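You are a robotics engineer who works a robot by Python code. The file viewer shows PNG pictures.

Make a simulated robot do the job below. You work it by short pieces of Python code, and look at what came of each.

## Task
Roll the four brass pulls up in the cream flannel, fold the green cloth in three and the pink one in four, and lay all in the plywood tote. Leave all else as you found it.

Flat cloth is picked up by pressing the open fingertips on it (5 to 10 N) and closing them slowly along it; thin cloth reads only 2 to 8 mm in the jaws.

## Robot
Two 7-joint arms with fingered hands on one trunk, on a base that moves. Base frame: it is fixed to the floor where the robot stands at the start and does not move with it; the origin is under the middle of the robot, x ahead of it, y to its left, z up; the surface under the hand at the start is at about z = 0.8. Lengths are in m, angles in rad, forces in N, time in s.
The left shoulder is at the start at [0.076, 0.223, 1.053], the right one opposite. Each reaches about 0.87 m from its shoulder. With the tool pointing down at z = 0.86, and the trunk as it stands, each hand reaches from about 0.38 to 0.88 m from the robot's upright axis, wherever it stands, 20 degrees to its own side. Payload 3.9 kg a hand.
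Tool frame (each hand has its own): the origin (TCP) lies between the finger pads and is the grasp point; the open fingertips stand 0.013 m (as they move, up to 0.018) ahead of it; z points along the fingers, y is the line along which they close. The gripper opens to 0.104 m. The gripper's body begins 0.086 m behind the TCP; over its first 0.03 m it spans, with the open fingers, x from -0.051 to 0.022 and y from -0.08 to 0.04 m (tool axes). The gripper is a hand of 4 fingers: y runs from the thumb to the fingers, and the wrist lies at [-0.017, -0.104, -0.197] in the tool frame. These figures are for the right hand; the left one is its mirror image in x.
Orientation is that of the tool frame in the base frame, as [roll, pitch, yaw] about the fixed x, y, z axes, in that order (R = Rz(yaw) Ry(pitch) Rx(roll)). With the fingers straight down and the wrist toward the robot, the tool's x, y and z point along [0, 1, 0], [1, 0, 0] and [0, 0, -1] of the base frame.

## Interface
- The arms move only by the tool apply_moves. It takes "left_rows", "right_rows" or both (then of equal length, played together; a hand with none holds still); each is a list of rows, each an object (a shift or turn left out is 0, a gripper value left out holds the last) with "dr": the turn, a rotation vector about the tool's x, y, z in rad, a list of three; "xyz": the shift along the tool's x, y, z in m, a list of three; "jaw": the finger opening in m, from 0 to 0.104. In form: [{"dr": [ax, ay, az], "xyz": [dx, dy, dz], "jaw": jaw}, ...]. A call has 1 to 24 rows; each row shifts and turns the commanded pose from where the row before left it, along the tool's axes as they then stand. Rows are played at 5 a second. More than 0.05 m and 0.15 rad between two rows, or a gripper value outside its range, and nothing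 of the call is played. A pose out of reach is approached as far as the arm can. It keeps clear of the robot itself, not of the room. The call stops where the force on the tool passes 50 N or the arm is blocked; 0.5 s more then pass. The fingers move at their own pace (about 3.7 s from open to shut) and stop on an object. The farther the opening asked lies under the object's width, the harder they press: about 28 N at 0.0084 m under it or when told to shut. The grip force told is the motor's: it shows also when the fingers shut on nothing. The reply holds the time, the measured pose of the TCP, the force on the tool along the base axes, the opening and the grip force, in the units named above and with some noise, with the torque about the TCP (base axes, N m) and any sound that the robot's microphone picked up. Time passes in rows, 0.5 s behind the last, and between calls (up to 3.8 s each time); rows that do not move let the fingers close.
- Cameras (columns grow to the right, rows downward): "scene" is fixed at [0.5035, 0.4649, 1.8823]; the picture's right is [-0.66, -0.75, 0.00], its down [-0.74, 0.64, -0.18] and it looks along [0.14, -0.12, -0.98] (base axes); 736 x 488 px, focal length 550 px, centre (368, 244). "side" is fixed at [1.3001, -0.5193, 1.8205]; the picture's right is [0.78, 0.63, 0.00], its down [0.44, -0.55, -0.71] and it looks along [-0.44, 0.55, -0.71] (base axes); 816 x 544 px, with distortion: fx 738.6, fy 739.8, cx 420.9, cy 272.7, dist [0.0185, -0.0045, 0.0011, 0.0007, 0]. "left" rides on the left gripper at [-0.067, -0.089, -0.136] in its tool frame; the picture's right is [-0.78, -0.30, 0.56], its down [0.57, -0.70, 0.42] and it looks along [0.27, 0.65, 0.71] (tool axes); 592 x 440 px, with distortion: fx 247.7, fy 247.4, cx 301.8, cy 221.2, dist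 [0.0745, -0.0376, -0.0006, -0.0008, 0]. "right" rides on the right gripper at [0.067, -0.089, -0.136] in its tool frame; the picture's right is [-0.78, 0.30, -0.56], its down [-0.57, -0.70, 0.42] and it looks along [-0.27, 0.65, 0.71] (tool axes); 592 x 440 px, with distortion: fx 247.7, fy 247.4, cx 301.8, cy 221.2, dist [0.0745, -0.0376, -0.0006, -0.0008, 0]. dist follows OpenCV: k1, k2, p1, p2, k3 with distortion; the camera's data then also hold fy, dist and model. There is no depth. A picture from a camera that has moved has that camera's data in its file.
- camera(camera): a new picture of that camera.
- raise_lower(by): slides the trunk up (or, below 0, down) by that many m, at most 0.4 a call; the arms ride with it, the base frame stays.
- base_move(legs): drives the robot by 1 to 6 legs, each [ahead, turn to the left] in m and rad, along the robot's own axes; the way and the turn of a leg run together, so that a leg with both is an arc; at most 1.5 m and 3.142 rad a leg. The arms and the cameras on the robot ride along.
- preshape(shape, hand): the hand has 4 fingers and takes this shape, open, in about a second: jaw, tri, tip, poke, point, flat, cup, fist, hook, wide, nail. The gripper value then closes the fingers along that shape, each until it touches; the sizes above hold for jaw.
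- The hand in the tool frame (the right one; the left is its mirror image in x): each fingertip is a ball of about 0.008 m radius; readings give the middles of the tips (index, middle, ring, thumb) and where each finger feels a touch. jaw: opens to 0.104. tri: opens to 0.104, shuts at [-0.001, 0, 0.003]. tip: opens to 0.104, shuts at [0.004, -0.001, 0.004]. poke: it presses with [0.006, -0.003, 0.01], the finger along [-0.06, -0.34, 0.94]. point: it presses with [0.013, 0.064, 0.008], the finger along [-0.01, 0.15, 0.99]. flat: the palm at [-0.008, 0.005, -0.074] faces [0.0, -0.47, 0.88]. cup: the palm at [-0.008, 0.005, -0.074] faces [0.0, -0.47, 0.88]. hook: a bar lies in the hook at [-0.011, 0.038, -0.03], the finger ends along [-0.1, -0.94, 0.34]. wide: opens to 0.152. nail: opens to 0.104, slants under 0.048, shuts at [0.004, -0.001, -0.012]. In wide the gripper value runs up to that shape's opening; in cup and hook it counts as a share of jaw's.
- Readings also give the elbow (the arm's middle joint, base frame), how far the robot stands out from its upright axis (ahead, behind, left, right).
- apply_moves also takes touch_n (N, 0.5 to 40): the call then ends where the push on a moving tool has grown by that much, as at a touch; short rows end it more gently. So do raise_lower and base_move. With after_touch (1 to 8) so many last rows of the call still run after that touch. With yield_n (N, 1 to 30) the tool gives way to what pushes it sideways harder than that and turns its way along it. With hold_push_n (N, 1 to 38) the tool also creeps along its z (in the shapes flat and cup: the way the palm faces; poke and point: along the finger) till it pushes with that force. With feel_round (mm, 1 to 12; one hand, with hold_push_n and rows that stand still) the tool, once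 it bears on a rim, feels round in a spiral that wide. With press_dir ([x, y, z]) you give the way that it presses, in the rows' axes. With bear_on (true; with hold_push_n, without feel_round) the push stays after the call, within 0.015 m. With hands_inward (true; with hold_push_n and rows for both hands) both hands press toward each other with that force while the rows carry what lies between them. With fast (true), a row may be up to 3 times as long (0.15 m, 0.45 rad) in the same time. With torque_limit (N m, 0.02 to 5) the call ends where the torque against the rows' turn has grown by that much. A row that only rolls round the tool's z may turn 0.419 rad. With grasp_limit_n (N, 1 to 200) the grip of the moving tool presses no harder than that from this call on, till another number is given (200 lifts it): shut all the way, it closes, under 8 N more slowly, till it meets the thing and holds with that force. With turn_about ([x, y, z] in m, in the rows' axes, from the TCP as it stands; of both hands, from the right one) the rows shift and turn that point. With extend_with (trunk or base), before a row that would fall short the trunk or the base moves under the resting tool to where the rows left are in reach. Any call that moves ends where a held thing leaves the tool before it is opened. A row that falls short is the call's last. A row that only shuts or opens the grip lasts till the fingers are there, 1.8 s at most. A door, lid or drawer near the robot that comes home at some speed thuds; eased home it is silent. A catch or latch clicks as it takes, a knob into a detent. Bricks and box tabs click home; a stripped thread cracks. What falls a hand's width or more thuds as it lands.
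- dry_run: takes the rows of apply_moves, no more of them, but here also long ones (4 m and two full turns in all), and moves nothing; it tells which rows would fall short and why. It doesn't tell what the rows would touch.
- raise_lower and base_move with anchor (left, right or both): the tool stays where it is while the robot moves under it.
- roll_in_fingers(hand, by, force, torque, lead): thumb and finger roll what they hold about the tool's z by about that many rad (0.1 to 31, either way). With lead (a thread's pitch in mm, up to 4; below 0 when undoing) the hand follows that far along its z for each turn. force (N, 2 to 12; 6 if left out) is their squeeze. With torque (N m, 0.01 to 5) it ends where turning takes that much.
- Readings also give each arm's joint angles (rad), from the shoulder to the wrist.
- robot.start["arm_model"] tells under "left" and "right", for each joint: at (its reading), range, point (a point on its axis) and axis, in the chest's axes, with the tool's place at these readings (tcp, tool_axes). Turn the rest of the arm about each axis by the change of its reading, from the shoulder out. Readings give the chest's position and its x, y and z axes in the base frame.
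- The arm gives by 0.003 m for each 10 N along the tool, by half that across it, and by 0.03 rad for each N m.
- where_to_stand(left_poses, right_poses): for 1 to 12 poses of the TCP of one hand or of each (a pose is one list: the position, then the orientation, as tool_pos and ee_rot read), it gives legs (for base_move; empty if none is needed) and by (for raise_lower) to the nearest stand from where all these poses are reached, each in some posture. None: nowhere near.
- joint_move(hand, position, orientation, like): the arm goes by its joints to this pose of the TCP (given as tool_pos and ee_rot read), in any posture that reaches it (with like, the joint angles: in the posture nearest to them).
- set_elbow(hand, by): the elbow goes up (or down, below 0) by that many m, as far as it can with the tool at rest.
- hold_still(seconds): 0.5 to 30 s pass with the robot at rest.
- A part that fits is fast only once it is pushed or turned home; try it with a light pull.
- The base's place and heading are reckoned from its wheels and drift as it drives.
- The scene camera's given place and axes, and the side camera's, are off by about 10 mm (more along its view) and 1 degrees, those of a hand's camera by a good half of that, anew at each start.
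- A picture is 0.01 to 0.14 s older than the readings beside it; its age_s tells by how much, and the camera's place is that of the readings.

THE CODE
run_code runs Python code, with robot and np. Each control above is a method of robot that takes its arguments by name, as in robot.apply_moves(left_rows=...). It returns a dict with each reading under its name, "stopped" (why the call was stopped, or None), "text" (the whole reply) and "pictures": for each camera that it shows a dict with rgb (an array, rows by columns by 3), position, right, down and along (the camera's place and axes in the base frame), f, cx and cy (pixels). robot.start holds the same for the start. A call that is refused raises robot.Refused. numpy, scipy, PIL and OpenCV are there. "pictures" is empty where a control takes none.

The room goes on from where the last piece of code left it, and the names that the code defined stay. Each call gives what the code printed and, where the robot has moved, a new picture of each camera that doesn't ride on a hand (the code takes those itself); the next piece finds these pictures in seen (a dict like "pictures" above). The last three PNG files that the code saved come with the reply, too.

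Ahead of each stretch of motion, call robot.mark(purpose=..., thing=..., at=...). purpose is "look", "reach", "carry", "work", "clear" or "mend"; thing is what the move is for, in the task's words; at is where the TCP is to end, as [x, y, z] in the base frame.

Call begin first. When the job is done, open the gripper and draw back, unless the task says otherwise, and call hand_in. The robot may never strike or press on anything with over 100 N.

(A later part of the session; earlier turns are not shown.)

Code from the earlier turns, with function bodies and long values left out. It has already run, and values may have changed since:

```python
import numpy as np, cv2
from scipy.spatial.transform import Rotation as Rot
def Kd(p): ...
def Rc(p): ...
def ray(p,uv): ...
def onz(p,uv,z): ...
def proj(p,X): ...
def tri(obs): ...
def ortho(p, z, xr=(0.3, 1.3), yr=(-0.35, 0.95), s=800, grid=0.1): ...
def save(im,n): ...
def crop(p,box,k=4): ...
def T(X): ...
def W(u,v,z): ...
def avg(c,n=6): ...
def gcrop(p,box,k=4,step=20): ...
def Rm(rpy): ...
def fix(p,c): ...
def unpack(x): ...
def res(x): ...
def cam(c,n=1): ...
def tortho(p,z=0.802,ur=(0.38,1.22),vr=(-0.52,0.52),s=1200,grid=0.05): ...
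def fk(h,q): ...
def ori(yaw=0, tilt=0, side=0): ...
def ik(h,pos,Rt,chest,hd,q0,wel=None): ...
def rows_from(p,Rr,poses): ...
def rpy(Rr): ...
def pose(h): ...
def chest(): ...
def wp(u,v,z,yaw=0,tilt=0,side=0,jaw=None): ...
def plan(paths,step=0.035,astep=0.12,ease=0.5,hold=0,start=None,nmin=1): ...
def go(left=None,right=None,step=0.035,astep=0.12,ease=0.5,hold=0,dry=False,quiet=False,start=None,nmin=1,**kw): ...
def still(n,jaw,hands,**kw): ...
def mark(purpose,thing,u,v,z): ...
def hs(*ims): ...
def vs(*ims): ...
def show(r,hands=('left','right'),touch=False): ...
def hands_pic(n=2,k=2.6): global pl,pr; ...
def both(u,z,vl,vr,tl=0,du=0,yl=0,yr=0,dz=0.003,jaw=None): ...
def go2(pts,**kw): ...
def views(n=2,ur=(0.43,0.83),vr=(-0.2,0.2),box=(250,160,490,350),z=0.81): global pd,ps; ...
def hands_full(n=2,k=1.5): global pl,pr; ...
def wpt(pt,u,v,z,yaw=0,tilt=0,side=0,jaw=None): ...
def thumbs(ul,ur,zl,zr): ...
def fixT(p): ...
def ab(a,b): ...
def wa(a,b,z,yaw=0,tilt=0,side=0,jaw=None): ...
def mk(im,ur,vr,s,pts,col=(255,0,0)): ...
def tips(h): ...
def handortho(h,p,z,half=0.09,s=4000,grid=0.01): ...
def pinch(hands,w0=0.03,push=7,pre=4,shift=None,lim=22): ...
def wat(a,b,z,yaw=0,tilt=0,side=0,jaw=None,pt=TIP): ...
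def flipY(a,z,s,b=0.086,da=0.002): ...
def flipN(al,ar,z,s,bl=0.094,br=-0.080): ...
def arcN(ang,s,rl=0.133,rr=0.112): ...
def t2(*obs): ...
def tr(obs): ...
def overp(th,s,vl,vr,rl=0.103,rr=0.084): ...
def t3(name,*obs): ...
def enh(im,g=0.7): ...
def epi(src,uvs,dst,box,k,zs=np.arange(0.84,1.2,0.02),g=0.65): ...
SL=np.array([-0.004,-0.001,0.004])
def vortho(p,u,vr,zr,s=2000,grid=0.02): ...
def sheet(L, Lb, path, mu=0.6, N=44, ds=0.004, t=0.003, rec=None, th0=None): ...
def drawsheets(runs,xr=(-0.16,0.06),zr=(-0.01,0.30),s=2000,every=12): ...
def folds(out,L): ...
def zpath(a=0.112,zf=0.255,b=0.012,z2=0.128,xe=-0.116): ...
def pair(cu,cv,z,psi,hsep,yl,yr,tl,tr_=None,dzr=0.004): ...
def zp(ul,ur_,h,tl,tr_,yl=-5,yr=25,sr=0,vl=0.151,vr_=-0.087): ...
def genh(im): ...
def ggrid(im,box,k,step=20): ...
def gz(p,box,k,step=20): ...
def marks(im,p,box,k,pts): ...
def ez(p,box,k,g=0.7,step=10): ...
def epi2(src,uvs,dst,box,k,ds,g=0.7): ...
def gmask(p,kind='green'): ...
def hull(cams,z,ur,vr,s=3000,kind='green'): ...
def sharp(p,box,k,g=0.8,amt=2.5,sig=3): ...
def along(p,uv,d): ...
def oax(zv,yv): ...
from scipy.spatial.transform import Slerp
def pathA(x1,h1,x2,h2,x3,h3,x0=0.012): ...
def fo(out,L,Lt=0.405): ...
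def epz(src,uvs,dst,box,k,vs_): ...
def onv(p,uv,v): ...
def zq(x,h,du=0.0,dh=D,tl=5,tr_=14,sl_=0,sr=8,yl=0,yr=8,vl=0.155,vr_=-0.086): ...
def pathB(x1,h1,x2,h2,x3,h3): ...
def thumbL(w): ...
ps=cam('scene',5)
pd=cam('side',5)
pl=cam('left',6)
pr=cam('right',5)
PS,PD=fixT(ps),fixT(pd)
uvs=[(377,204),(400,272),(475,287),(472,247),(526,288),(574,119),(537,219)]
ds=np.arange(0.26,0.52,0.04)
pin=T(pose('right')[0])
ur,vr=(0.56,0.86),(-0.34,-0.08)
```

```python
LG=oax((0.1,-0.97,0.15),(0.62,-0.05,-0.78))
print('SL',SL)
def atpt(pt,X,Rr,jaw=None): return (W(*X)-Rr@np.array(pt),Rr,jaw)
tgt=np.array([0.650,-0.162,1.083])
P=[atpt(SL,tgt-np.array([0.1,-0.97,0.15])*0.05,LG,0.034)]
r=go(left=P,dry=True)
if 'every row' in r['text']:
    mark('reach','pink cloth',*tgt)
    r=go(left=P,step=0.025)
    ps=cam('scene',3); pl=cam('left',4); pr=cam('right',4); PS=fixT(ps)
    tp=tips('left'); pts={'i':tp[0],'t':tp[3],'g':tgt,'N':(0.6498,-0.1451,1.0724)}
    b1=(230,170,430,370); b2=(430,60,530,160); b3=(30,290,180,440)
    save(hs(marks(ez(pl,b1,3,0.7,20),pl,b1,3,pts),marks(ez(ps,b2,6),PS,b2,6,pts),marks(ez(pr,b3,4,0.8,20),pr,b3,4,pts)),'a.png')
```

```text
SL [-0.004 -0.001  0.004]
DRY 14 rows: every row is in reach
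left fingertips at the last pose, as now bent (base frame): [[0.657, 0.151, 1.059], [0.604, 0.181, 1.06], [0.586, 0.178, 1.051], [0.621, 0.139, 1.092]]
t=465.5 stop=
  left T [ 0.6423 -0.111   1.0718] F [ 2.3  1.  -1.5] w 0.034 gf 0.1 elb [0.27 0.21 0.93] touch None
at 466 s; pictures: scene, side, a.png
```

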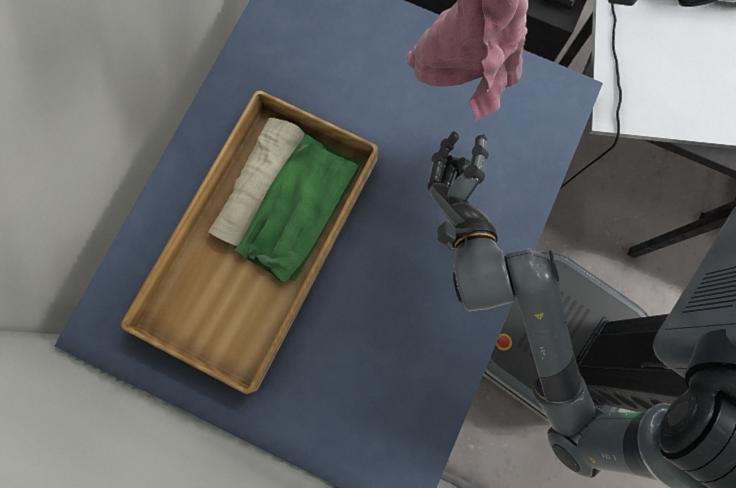

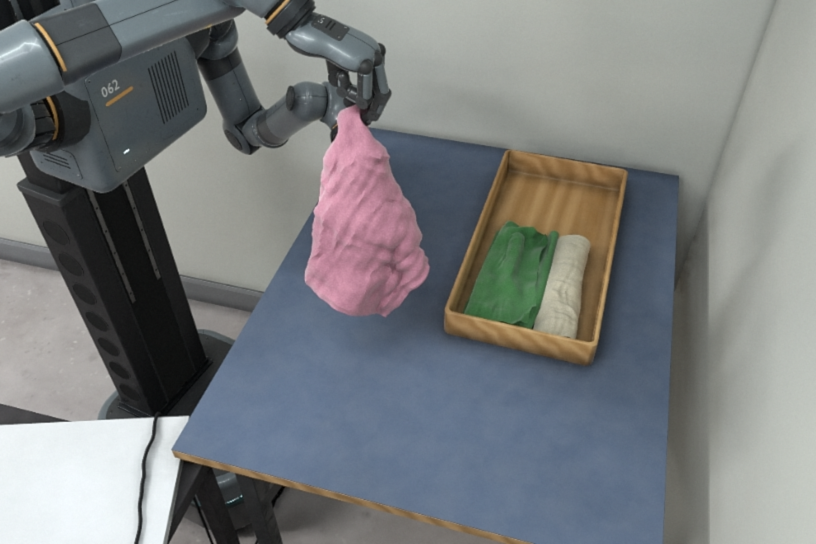

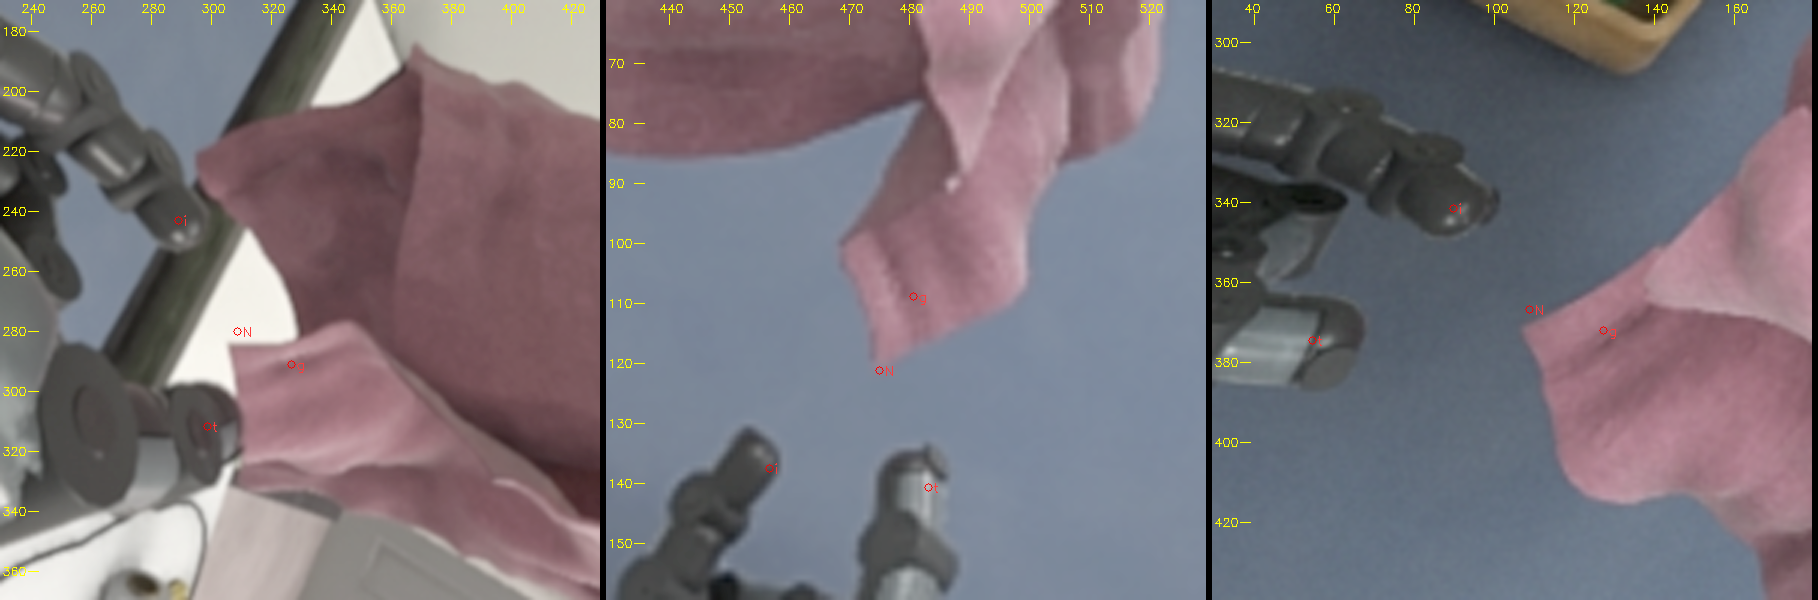

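```python
tgt=np.array([0.647,-0.162,1.083])
mark('reach','pink cloth',*tgt)
r=go(left=[atpt(SL,tgt,LG,0.032)],step=0.012)
pl0=cam('left',1)
r=robot.apply_moves(left_rows=[{'jaw':0.022},{'jaw':0.013},{'jaw':0.0},{'jaw':0.0},{'jaw':0.0}],grasp_limit_n=12); show(r,('left',))
ps=cam('scene',3); pl=cam('left',3); pr=cam('right',3)
save(hs(ez(pl0,(230,200,380,350),3.2,0.7,20),ez(pl,(230,200,380,350),3.2,0.7,20),ez(ps,(440,60,520,140),6),ez(pr,(50,310,180,440),3.69,0.8,20)),'a.png')
```

```text
t=467.0 stop=
  left T [ 0.6442 -0.1583  1.0791] F [ 2.3  1.  -1.3] w 0.0329 gf 0.1 elb [0.3  0.2  0.94] touch None
t=470.5 stop=
  left T [ 0.6442 -0.158   1.0791] F [ 2.2  1.  -1.3] w 0.0 gf 11.8 elb [0.3  0.2  0.94] touch None
at 470 s; pictures: scene, side, a.png
```

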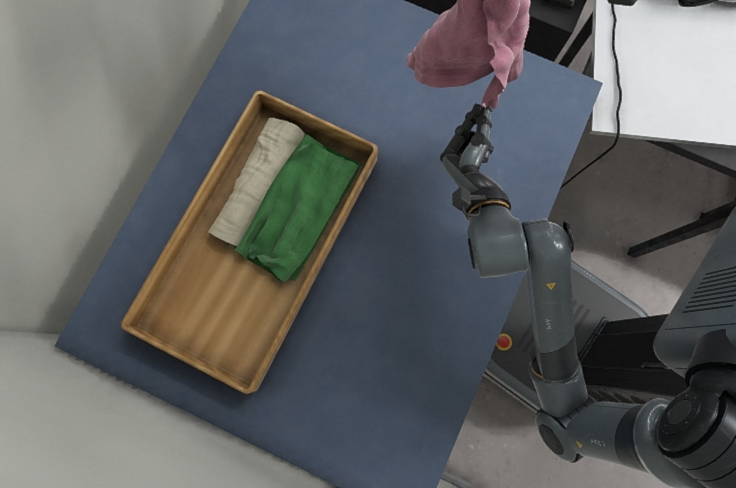

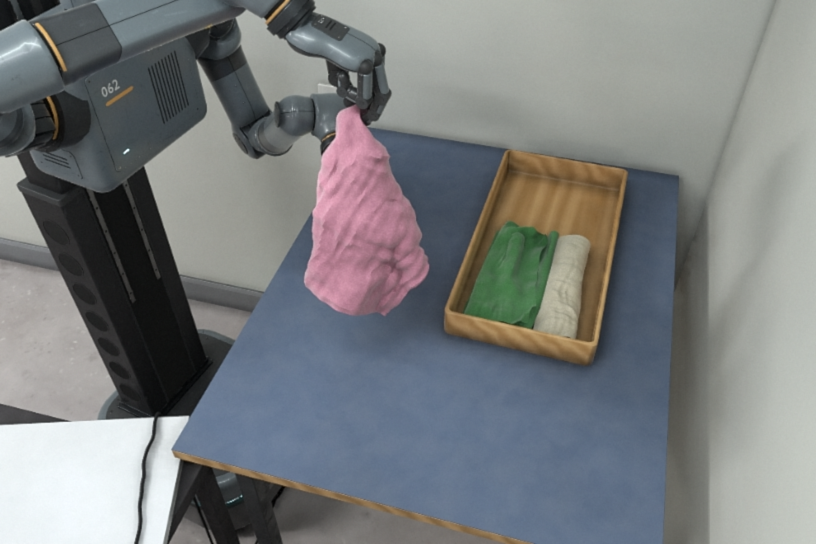

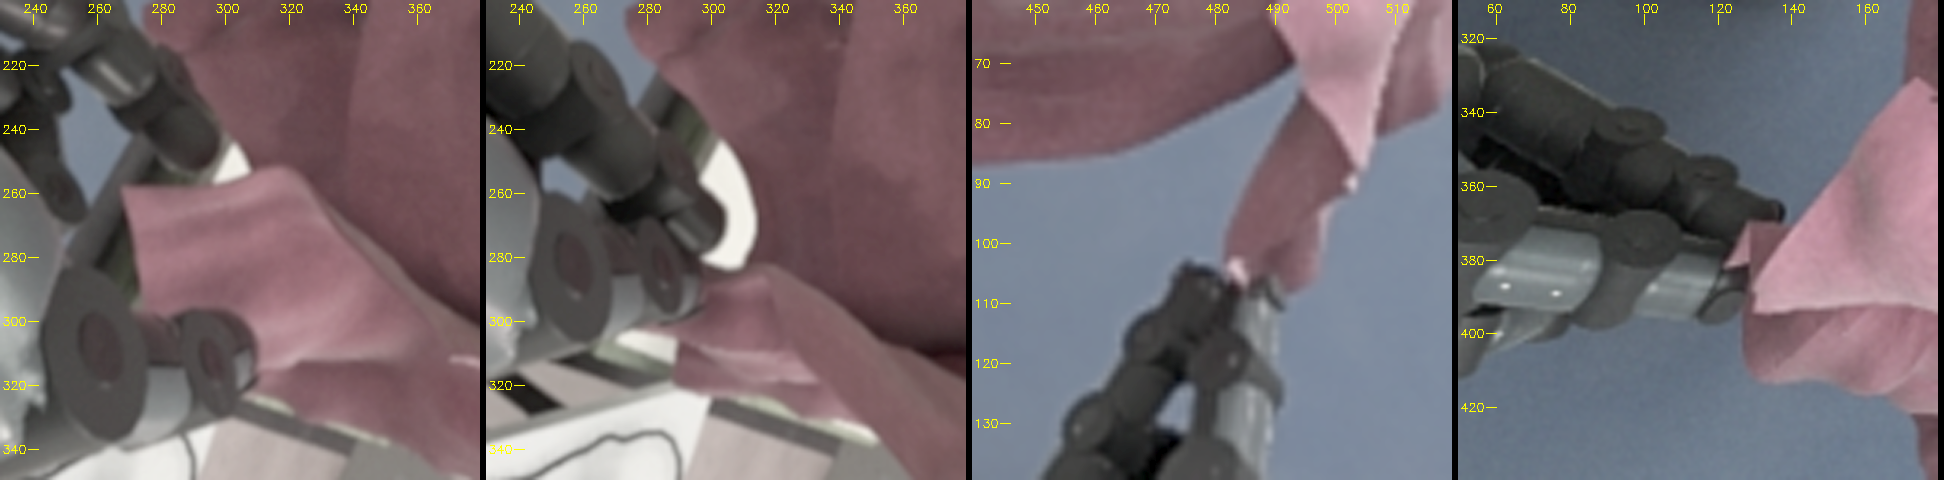

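```python
pL,RL0=pose('left'); pR,RR0=pose('right'); pL=T(pL); pR=T(pR)
RLe=ori(-5,3,-35); RRe=ori(5,6,22)
sL=Slerp([0,1],Rot.from_matrix([RL0,RLe])); sR=Slerp([0,1],Rot.from_matrix([RR0,RRe]))
d0=pR-pL; print(np.linalg.norm(d0)); e0=d0/np.linalg.norm(d0); e1=np.array([0,-1.0,0.016]); om=np.arccos(e0@e1)
c0=(pL+pR)/2; c1=np.array([0.72,-0.155,1.135])
L=[];R=[]
for s in (0.25,0.5,0.75,1.0):
    e=(np.sin((1-s)*om)*e0+np.sin(s*om)*e1)/np.sin(om); d=0.232+0.006*s; c=c0+(c1-c0)*s
    L.append((W(*(c-e*d/2)),sL(s).as_matrix(),None)); R.append((W(*(c+e*d/2)),sR(s).as_matrix(),None)); print((c-e*d/2).round(3),(c+e*d/2).round(3))
r=go(left=L,right=R,dry=True)
if 'every row' in r['text']:
    mark('work','pink cloth',0.72,-0.036,1.133)
    r=go(left=L,right=R,step=0.02,astep=0.1)
```

```text
0.2324398631904605
[ 0.66  -0.114  1.078] [ 0.709 -0.231  1.274]
[ 0.678 -0.077  1.089] [ 0.714 -0.257  1.236]
[ 0.698 -0.05   1.108] [ 0.718 -0.272  1.189]
[ 0.72  -0.036  1.133] [ 0.72  -0.274  1.137]
DRY 15 rows: every row is in reach
left fingertips at the last pose, as now bent (base frame): [[0.681, 0.238, 1.135], [0.661, 0.282, 1.172], [0.652, 0.3, 1.167], [0.671, 0.244, 1.128]]
right fingertips at the last pose, as now bent (base frame): [[0.771, 0.036, 1.135], [0.778, 0.02, 1.129], [0.786, -0.025, 1.184], [0.762, 0.022, 1.133]]
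t=474.9 stop=
  left T [ 0.7199 -0.0369  1.133 ] F [ 1.  -1.1 -0.8] w 0.0 gf 12.2 elb [0.45 0.33 1.08] touch None
  right T [ 0.7202 -0.2734  1.1371] F [-0.1  1.   0.3] w 0.0 gf 16.0 elb [ 0.29 -0.53  1.33] touch None
at 475 s; pictures: scene, side
```

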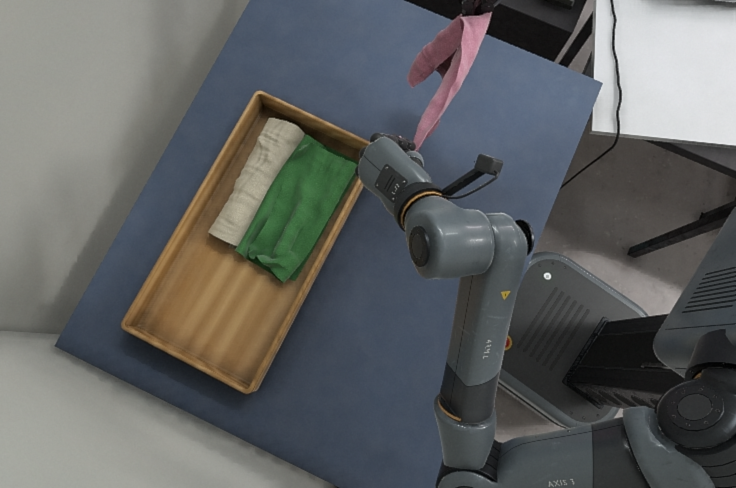

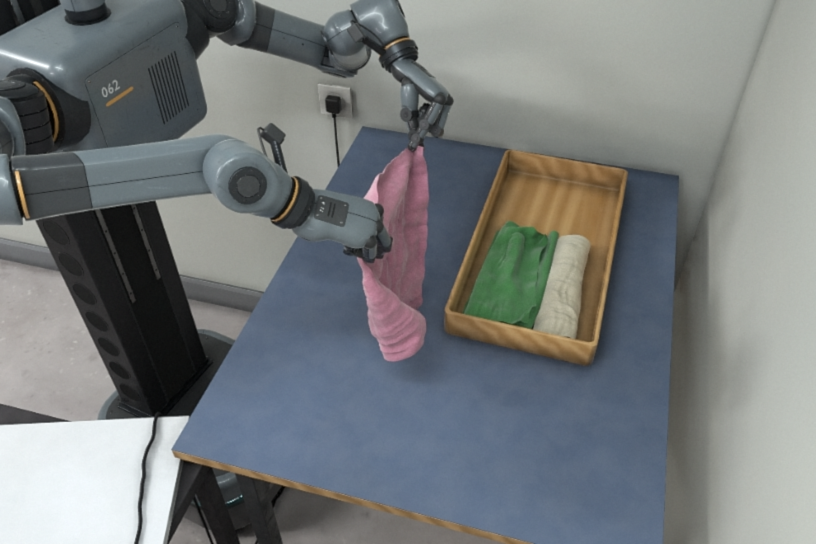

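```python
ps=cam('scene',3); pd=cam('side',4); pl=cam('left',4); pr=cam('right',4); PS,PD=fixT(ps),fixT(pd)
save(hs(ez(pl,(150,60,592,440),1.9,0.75,40),ez(pr,(0,60,442,440),1.9,0.75,40)),'a.png')
save(hs(sharp(pd,(320,130,480,400),3,amt=1.0),ez(ps,(340,0,540,200),4.05,0.8,20)),'b.png')
```

```text
at 476 s; pictures: a.png, b.png
```

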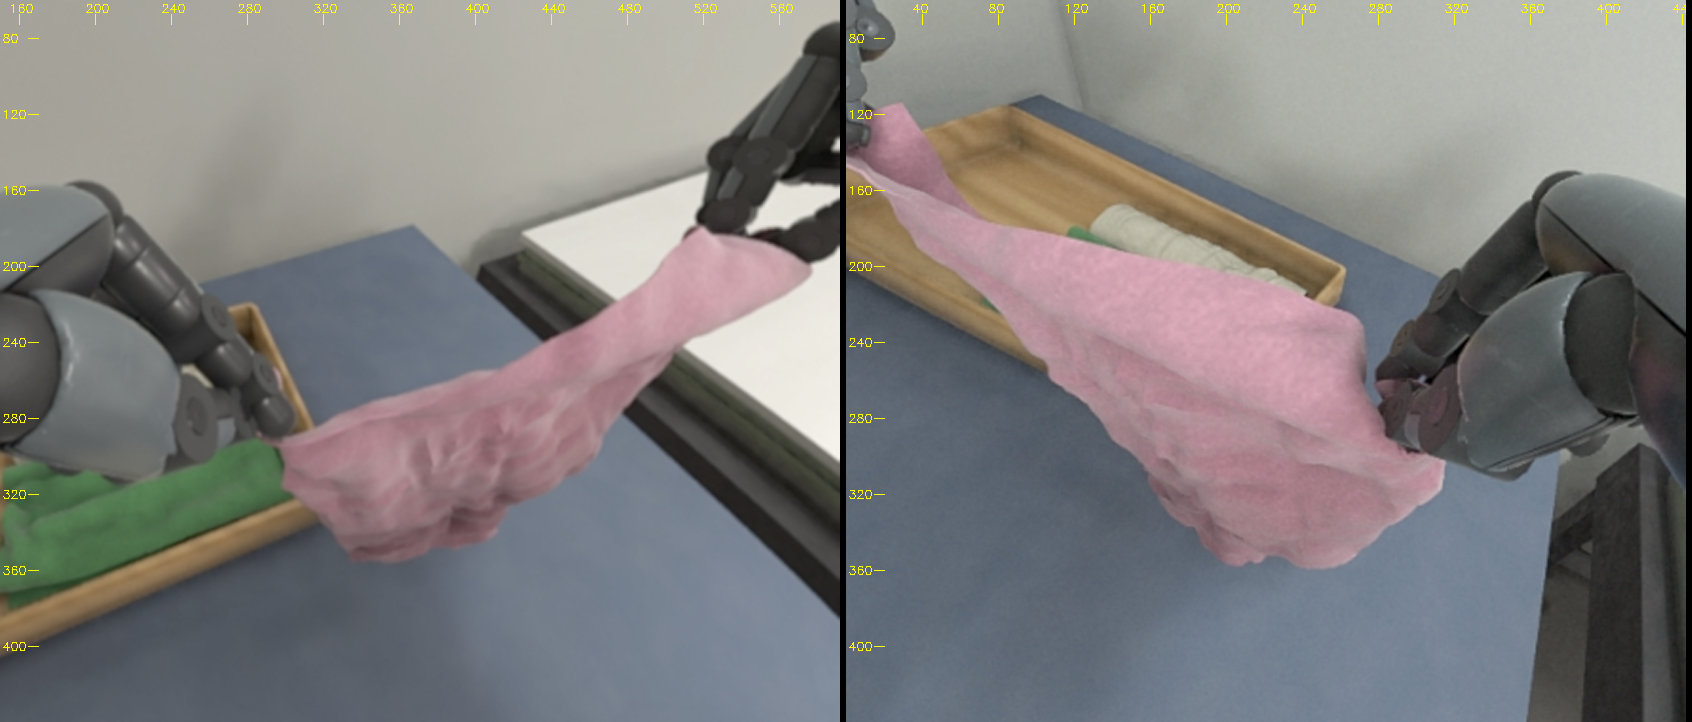

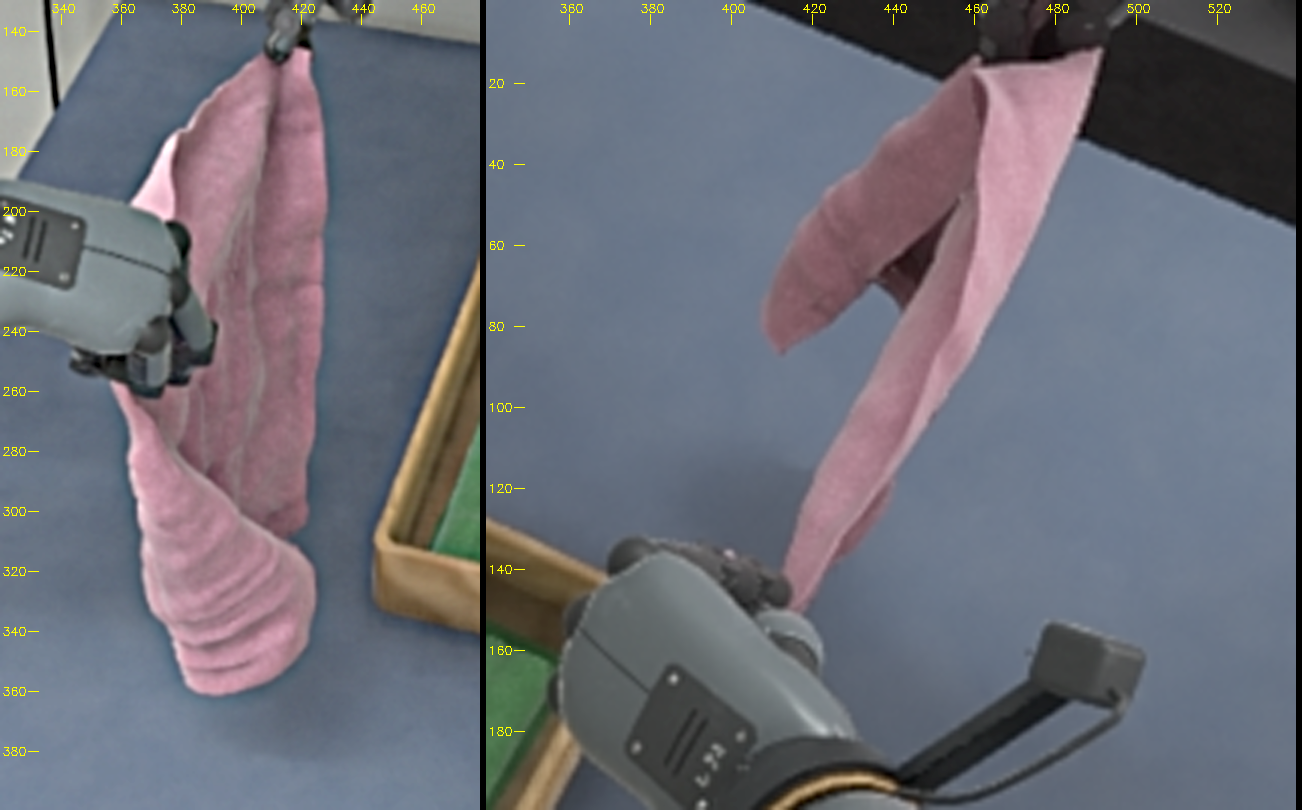

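```python
ps=cam('scene',4); pd=cam('side',4); pl=cam('left',4); pr=cam('right',4); PS,PD=fixT(ps),fixT(pd)
k1=t3('kink',(pl,(575,200)),(PS,(491,10)))
k0=t3('kink0',(pl,(519,179)),(PS,(461,16)))
t3('BR corner',(PS,(412,87)),(PD,(420,313)))
t3('BL corner',(pl,(335,354)),(PD,(420,306)))
t3('bottom',(pl,(410,342)),(PD,(388,361)))
print(tips('right'),tips('left'))
save(hs(sharp(pl,(470,140,592,260),5,amt=1.0),sharp(pr,(200,190,340,330),4.28,amt=1.0),sharp(ps,(440,0,520,80),7.5,amt=1.0)),'a.png')
save(hs(vortho(pl,0.715,(-0.35,0.05),(0.8,1.2),1700,0.05),vortho(pr,0.715,(-0.35,0.05),(0.8,1.2),1700,0.05)),'b.png')
```

```text
kink [ 0.6975 -0.2834  1.1364] [0.0003 0.0003]
kink0 [ 0.7305 -0.2505  1.1458] [0.0022 0.0022]
BR corner [ 0.7784 -0.2154  0.9486] [0.0013 0.0013]
BL corner [ 0.7443 -0.1056  0.8391] [0.0038 0.0038]
bottom [ 0.7205 -0.2334  0.8272] [0.0074 0.0074]
[[ 0.7251 -0.2637  1.1354]
 [ 0.727  -0.2808  1.128 ]
 [ 0.7149 -0.3258  1.1847]
 [ 0.7113 -0.273   1.1335]] [[ 0.7113 -0.0415  1.1358]
 [ 0.719   0.0039  1.1729]
 [ 0.7186  0.0247  1.1681]
 [ 0.7214 -0.0323  1.1291]]
at 476 s; pictures: a.png, b.png
```

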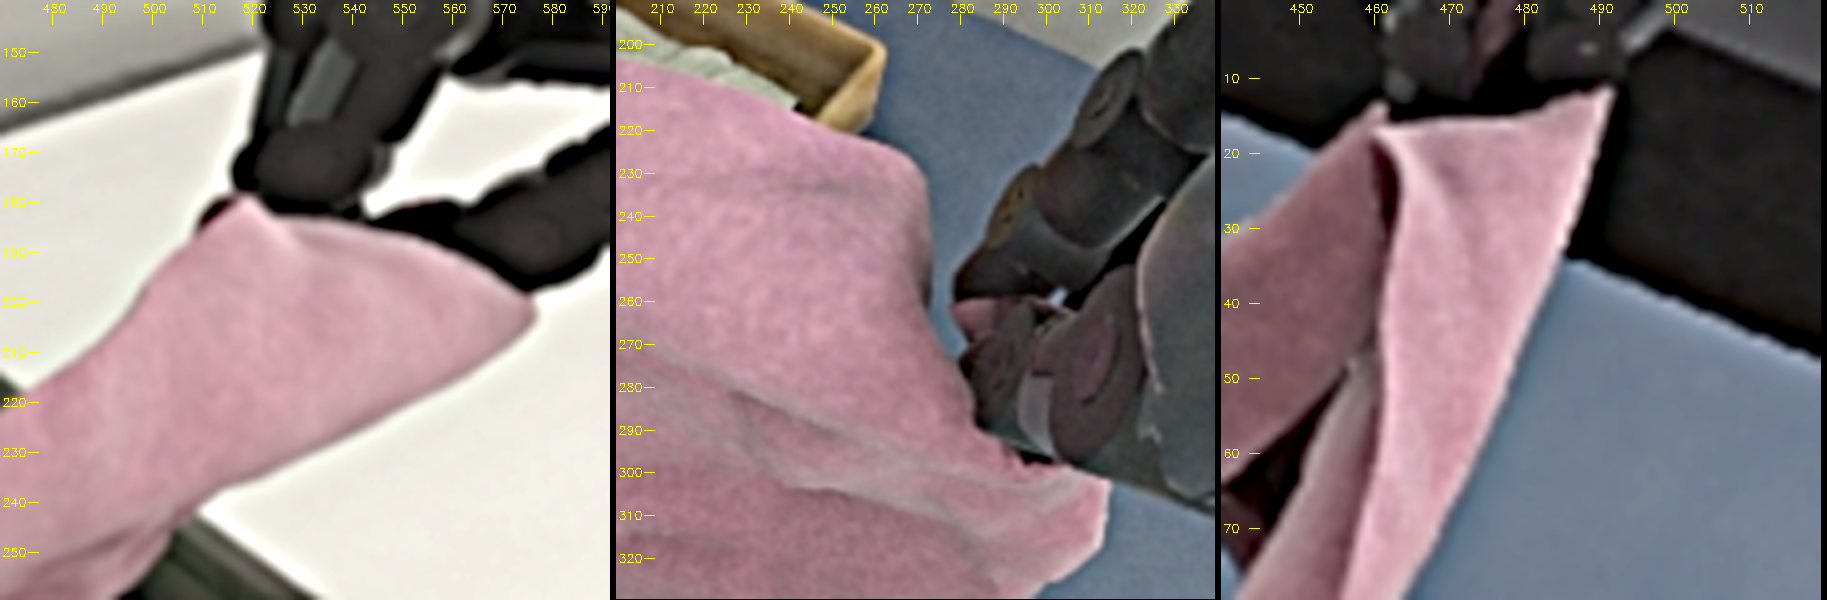

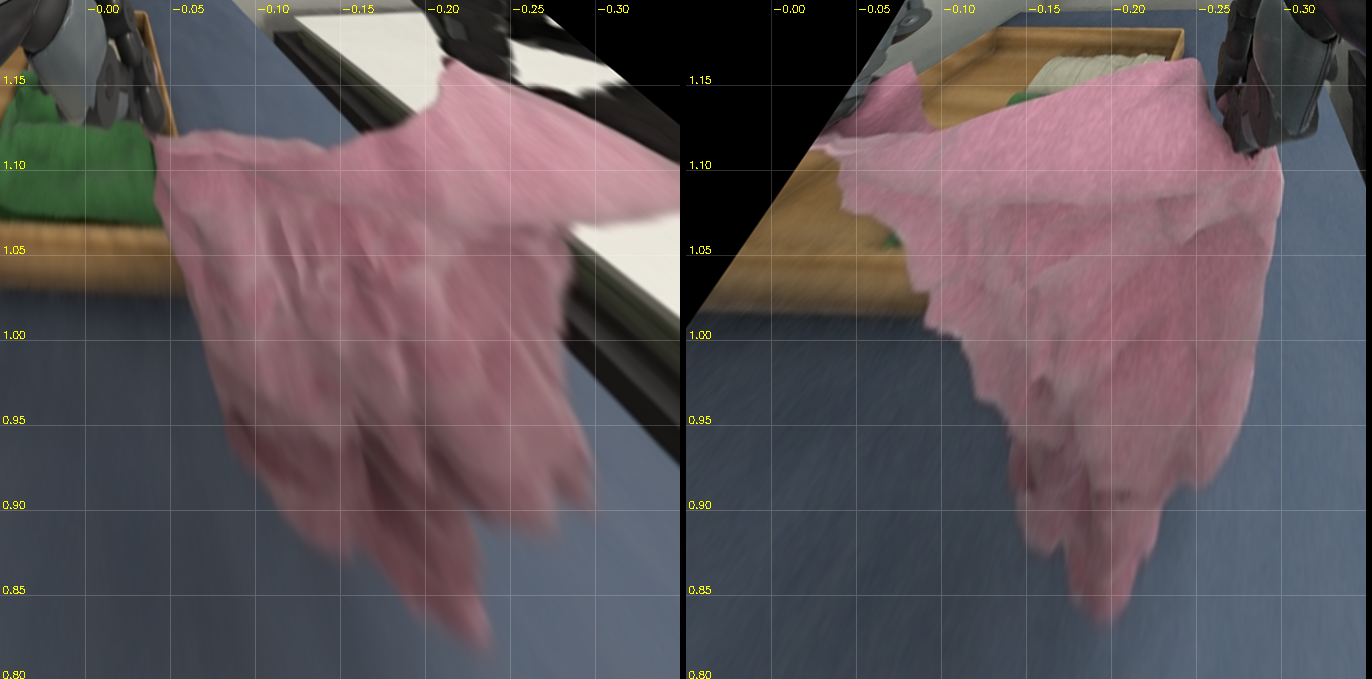

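```python
mark('work','pink cloth',0.72,-0.295,1.165)
L=[wp(0.72,-0.018,1.161,0,3,-35)]; R=[wp(0.72,-0.295,1.165,-45,4,15)]
r=go(left=L,right=R,step=0.008,astep=0.1,touch_n=4)
```

```text
t=478.2 stop=
  left T [ 0.7197 -0.018   1.1611] F [ 1.1 -2.5 -0.4] w 0.0 gf 11.6 elb [0.45 0.33 1.08] touch None
  right T [ 0.7196 -0.295   1.1649] F [-0.6  3.2  0.2] w 0.0 gf 15.8 elb [ 0.33 -0.5   1.36] touch None
at 478 s; pictures: scene, side
```

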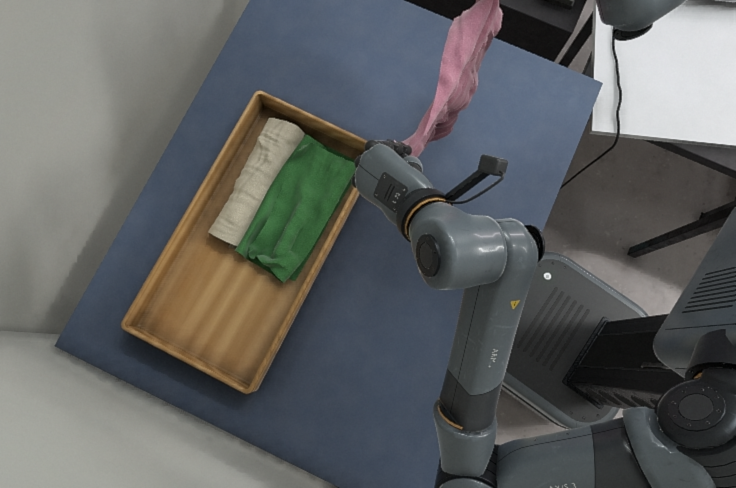

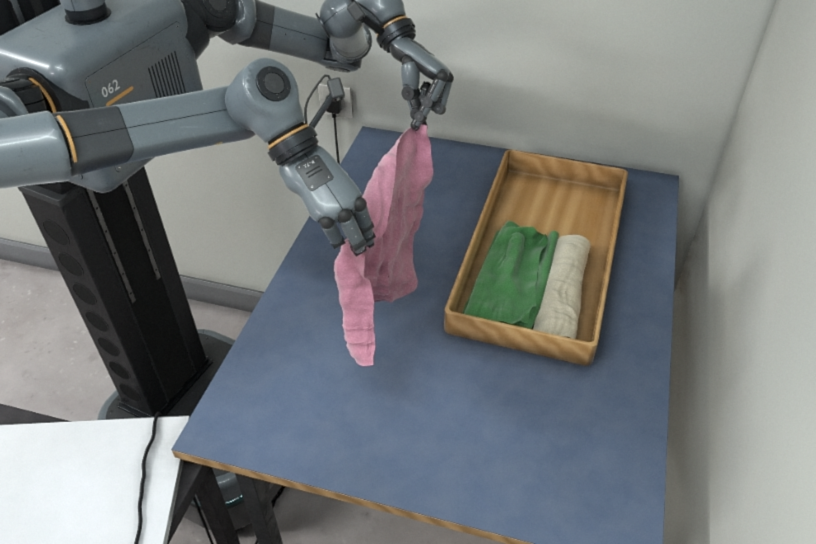

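```python
ps=cam('scene',3); pd=cam('side',4); pl=cam('left',4); pr=cam('right',4); PS,PD=fixT(ps),fixT(pd)
save(hs(ez(pl,(150,60,592,440),1.9,0.75,40),ez(pr,(0,60,442,440),1.9,0.75,40)),'a.png')
save(hs(sharp(pd,(320,110,480,380),3,amt=1.0),ez(ps,(340,0,540,200),4.05,0.8,20)),'b.png')
```

```text
at 481 s; pictures: a.png, b.png
```

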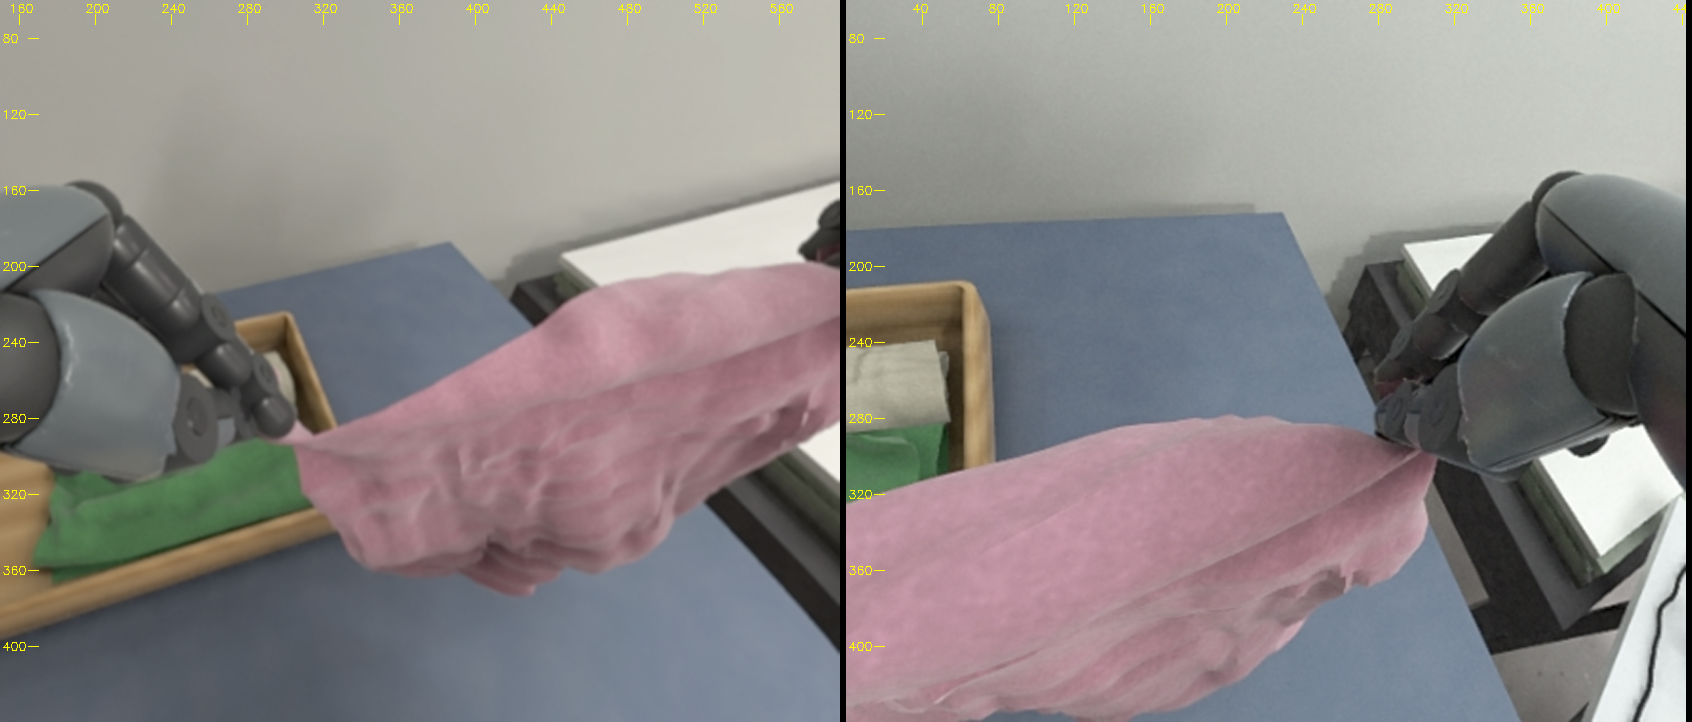

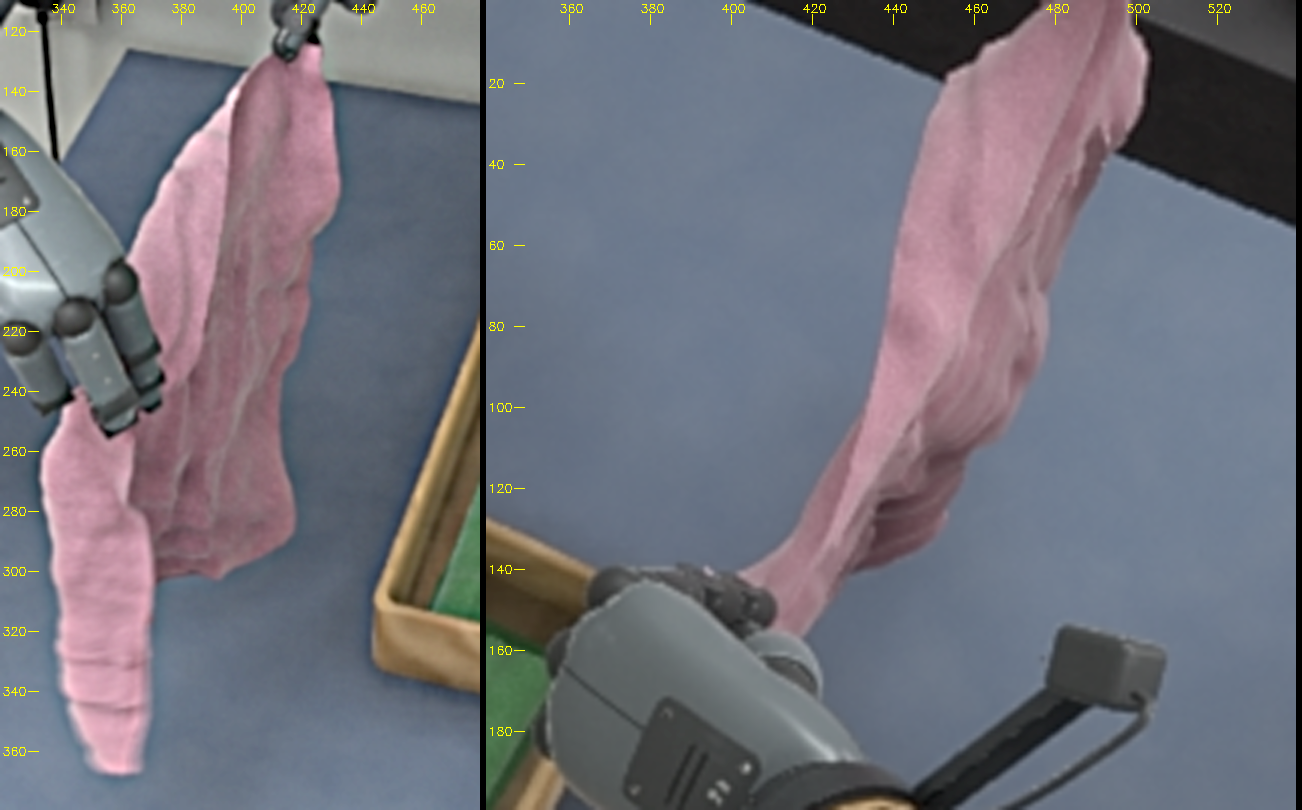

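```python
ps=cam('scene',6); pd=cam('side',6); pl=cam('left',6); pr=cam('right',6); PS,PD=fixT(ps),fixT(pd)
save(hs(sharp(pl,(280,160,592,390),3.4,amt=1.2),sharp(ps,(395,0,515,165),4.74,amt=1.2)),'a.png')
save(hs(sharp(pr,(0,230,350,440),3,amt=1.2),sharp(pd,(325,190,405,280),7,amt=1.2)),'b.png')
print(tips('right'),tips('left'))
```

```text
[[ 0.7301 -0.2932  1.1623]
 [ 0.7156 -0.3045  1.1583]
 [ 0.6814 -0.3211  1.2187]
 [ 0.7139 -0.2882  1.1614]] [[ 0.7115 -0.0233  1.164 ]
 [ 0.7155  0.0228  1.2008]
 [ 0.7133  0.0435  1.1957]
 [ 0.7207 -0.0134  1.1571]]
at 481 s; pictures: a.png, b.png
```

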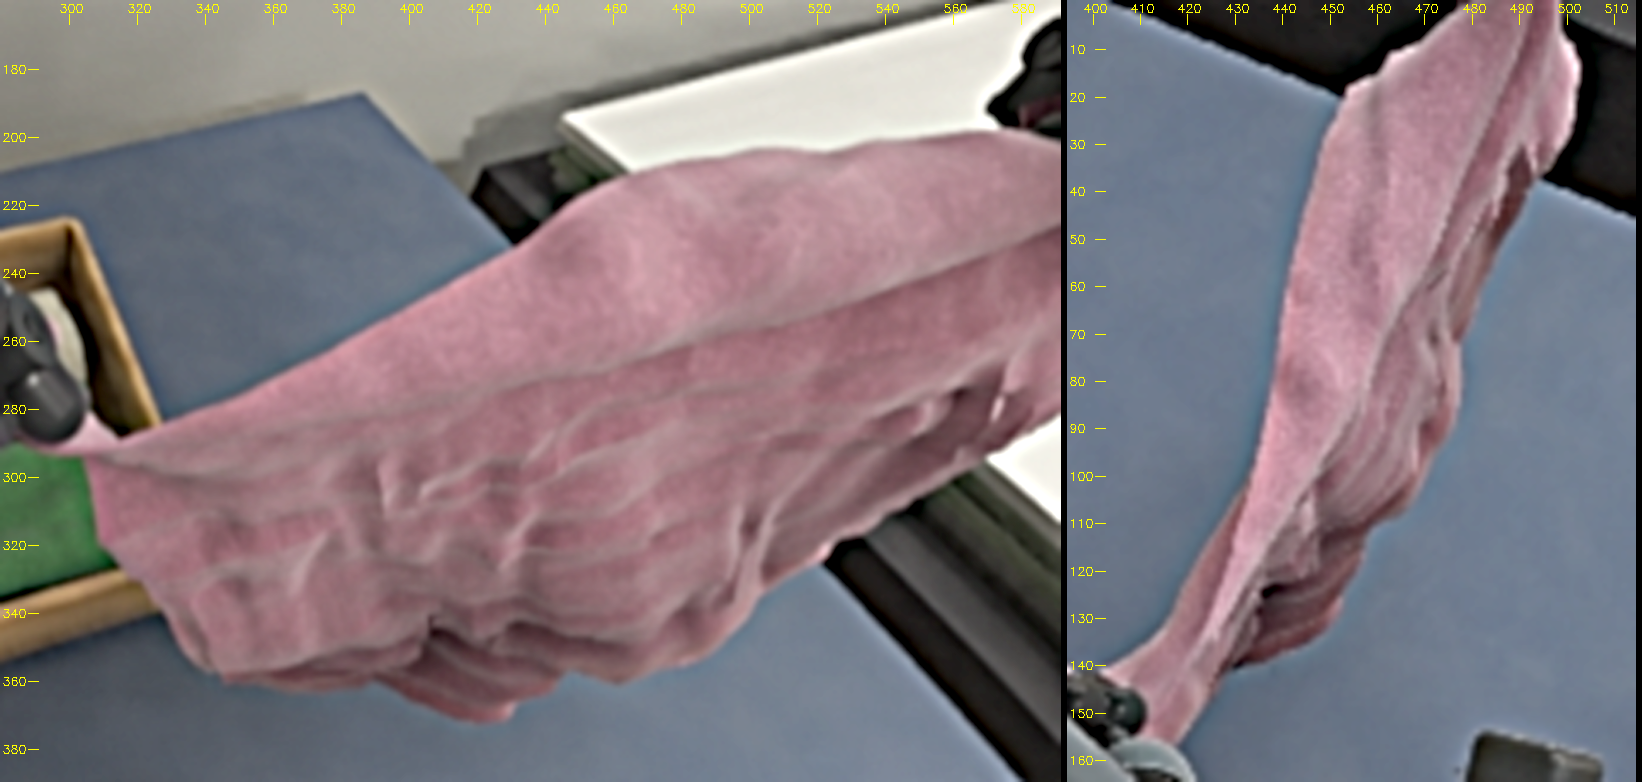

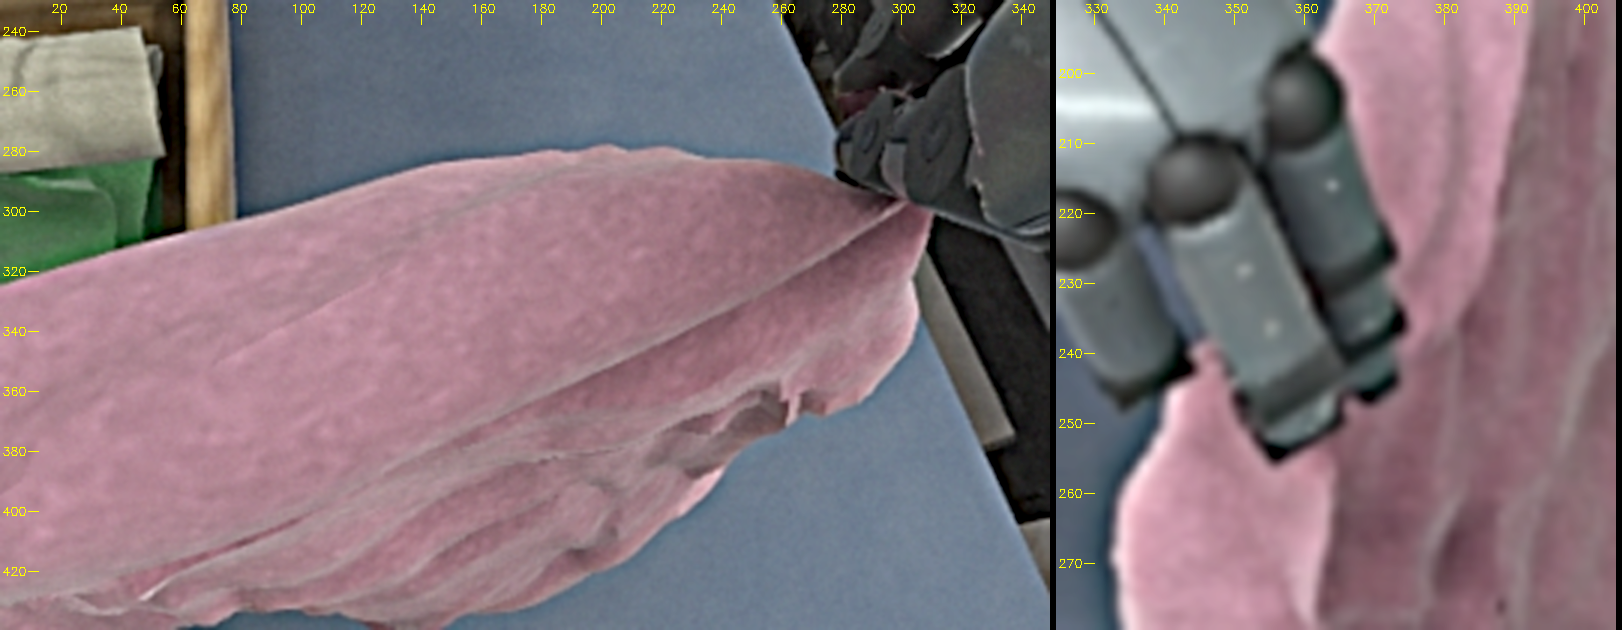

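```python
uvs=[(417,287),(393,302),(372,302),(367,366),(352,367),(341,340),(333,265),(370,290),(432,170)]
vv=np.arange(-0.36,0.02,0.04)
save(hs(epz(PD,uvs[:7],pl,(280,240,592,400),3.4,vv),epz(PD,uvs[:7],PS,(395,0,515,165),3.3,vv)),'a.png')
save(epz(PD,uvs[:7],pr,(0,280,350,440),3.4,vv),'b.png')
```

```text
at 481 s; pictures: a.png, b.png
```

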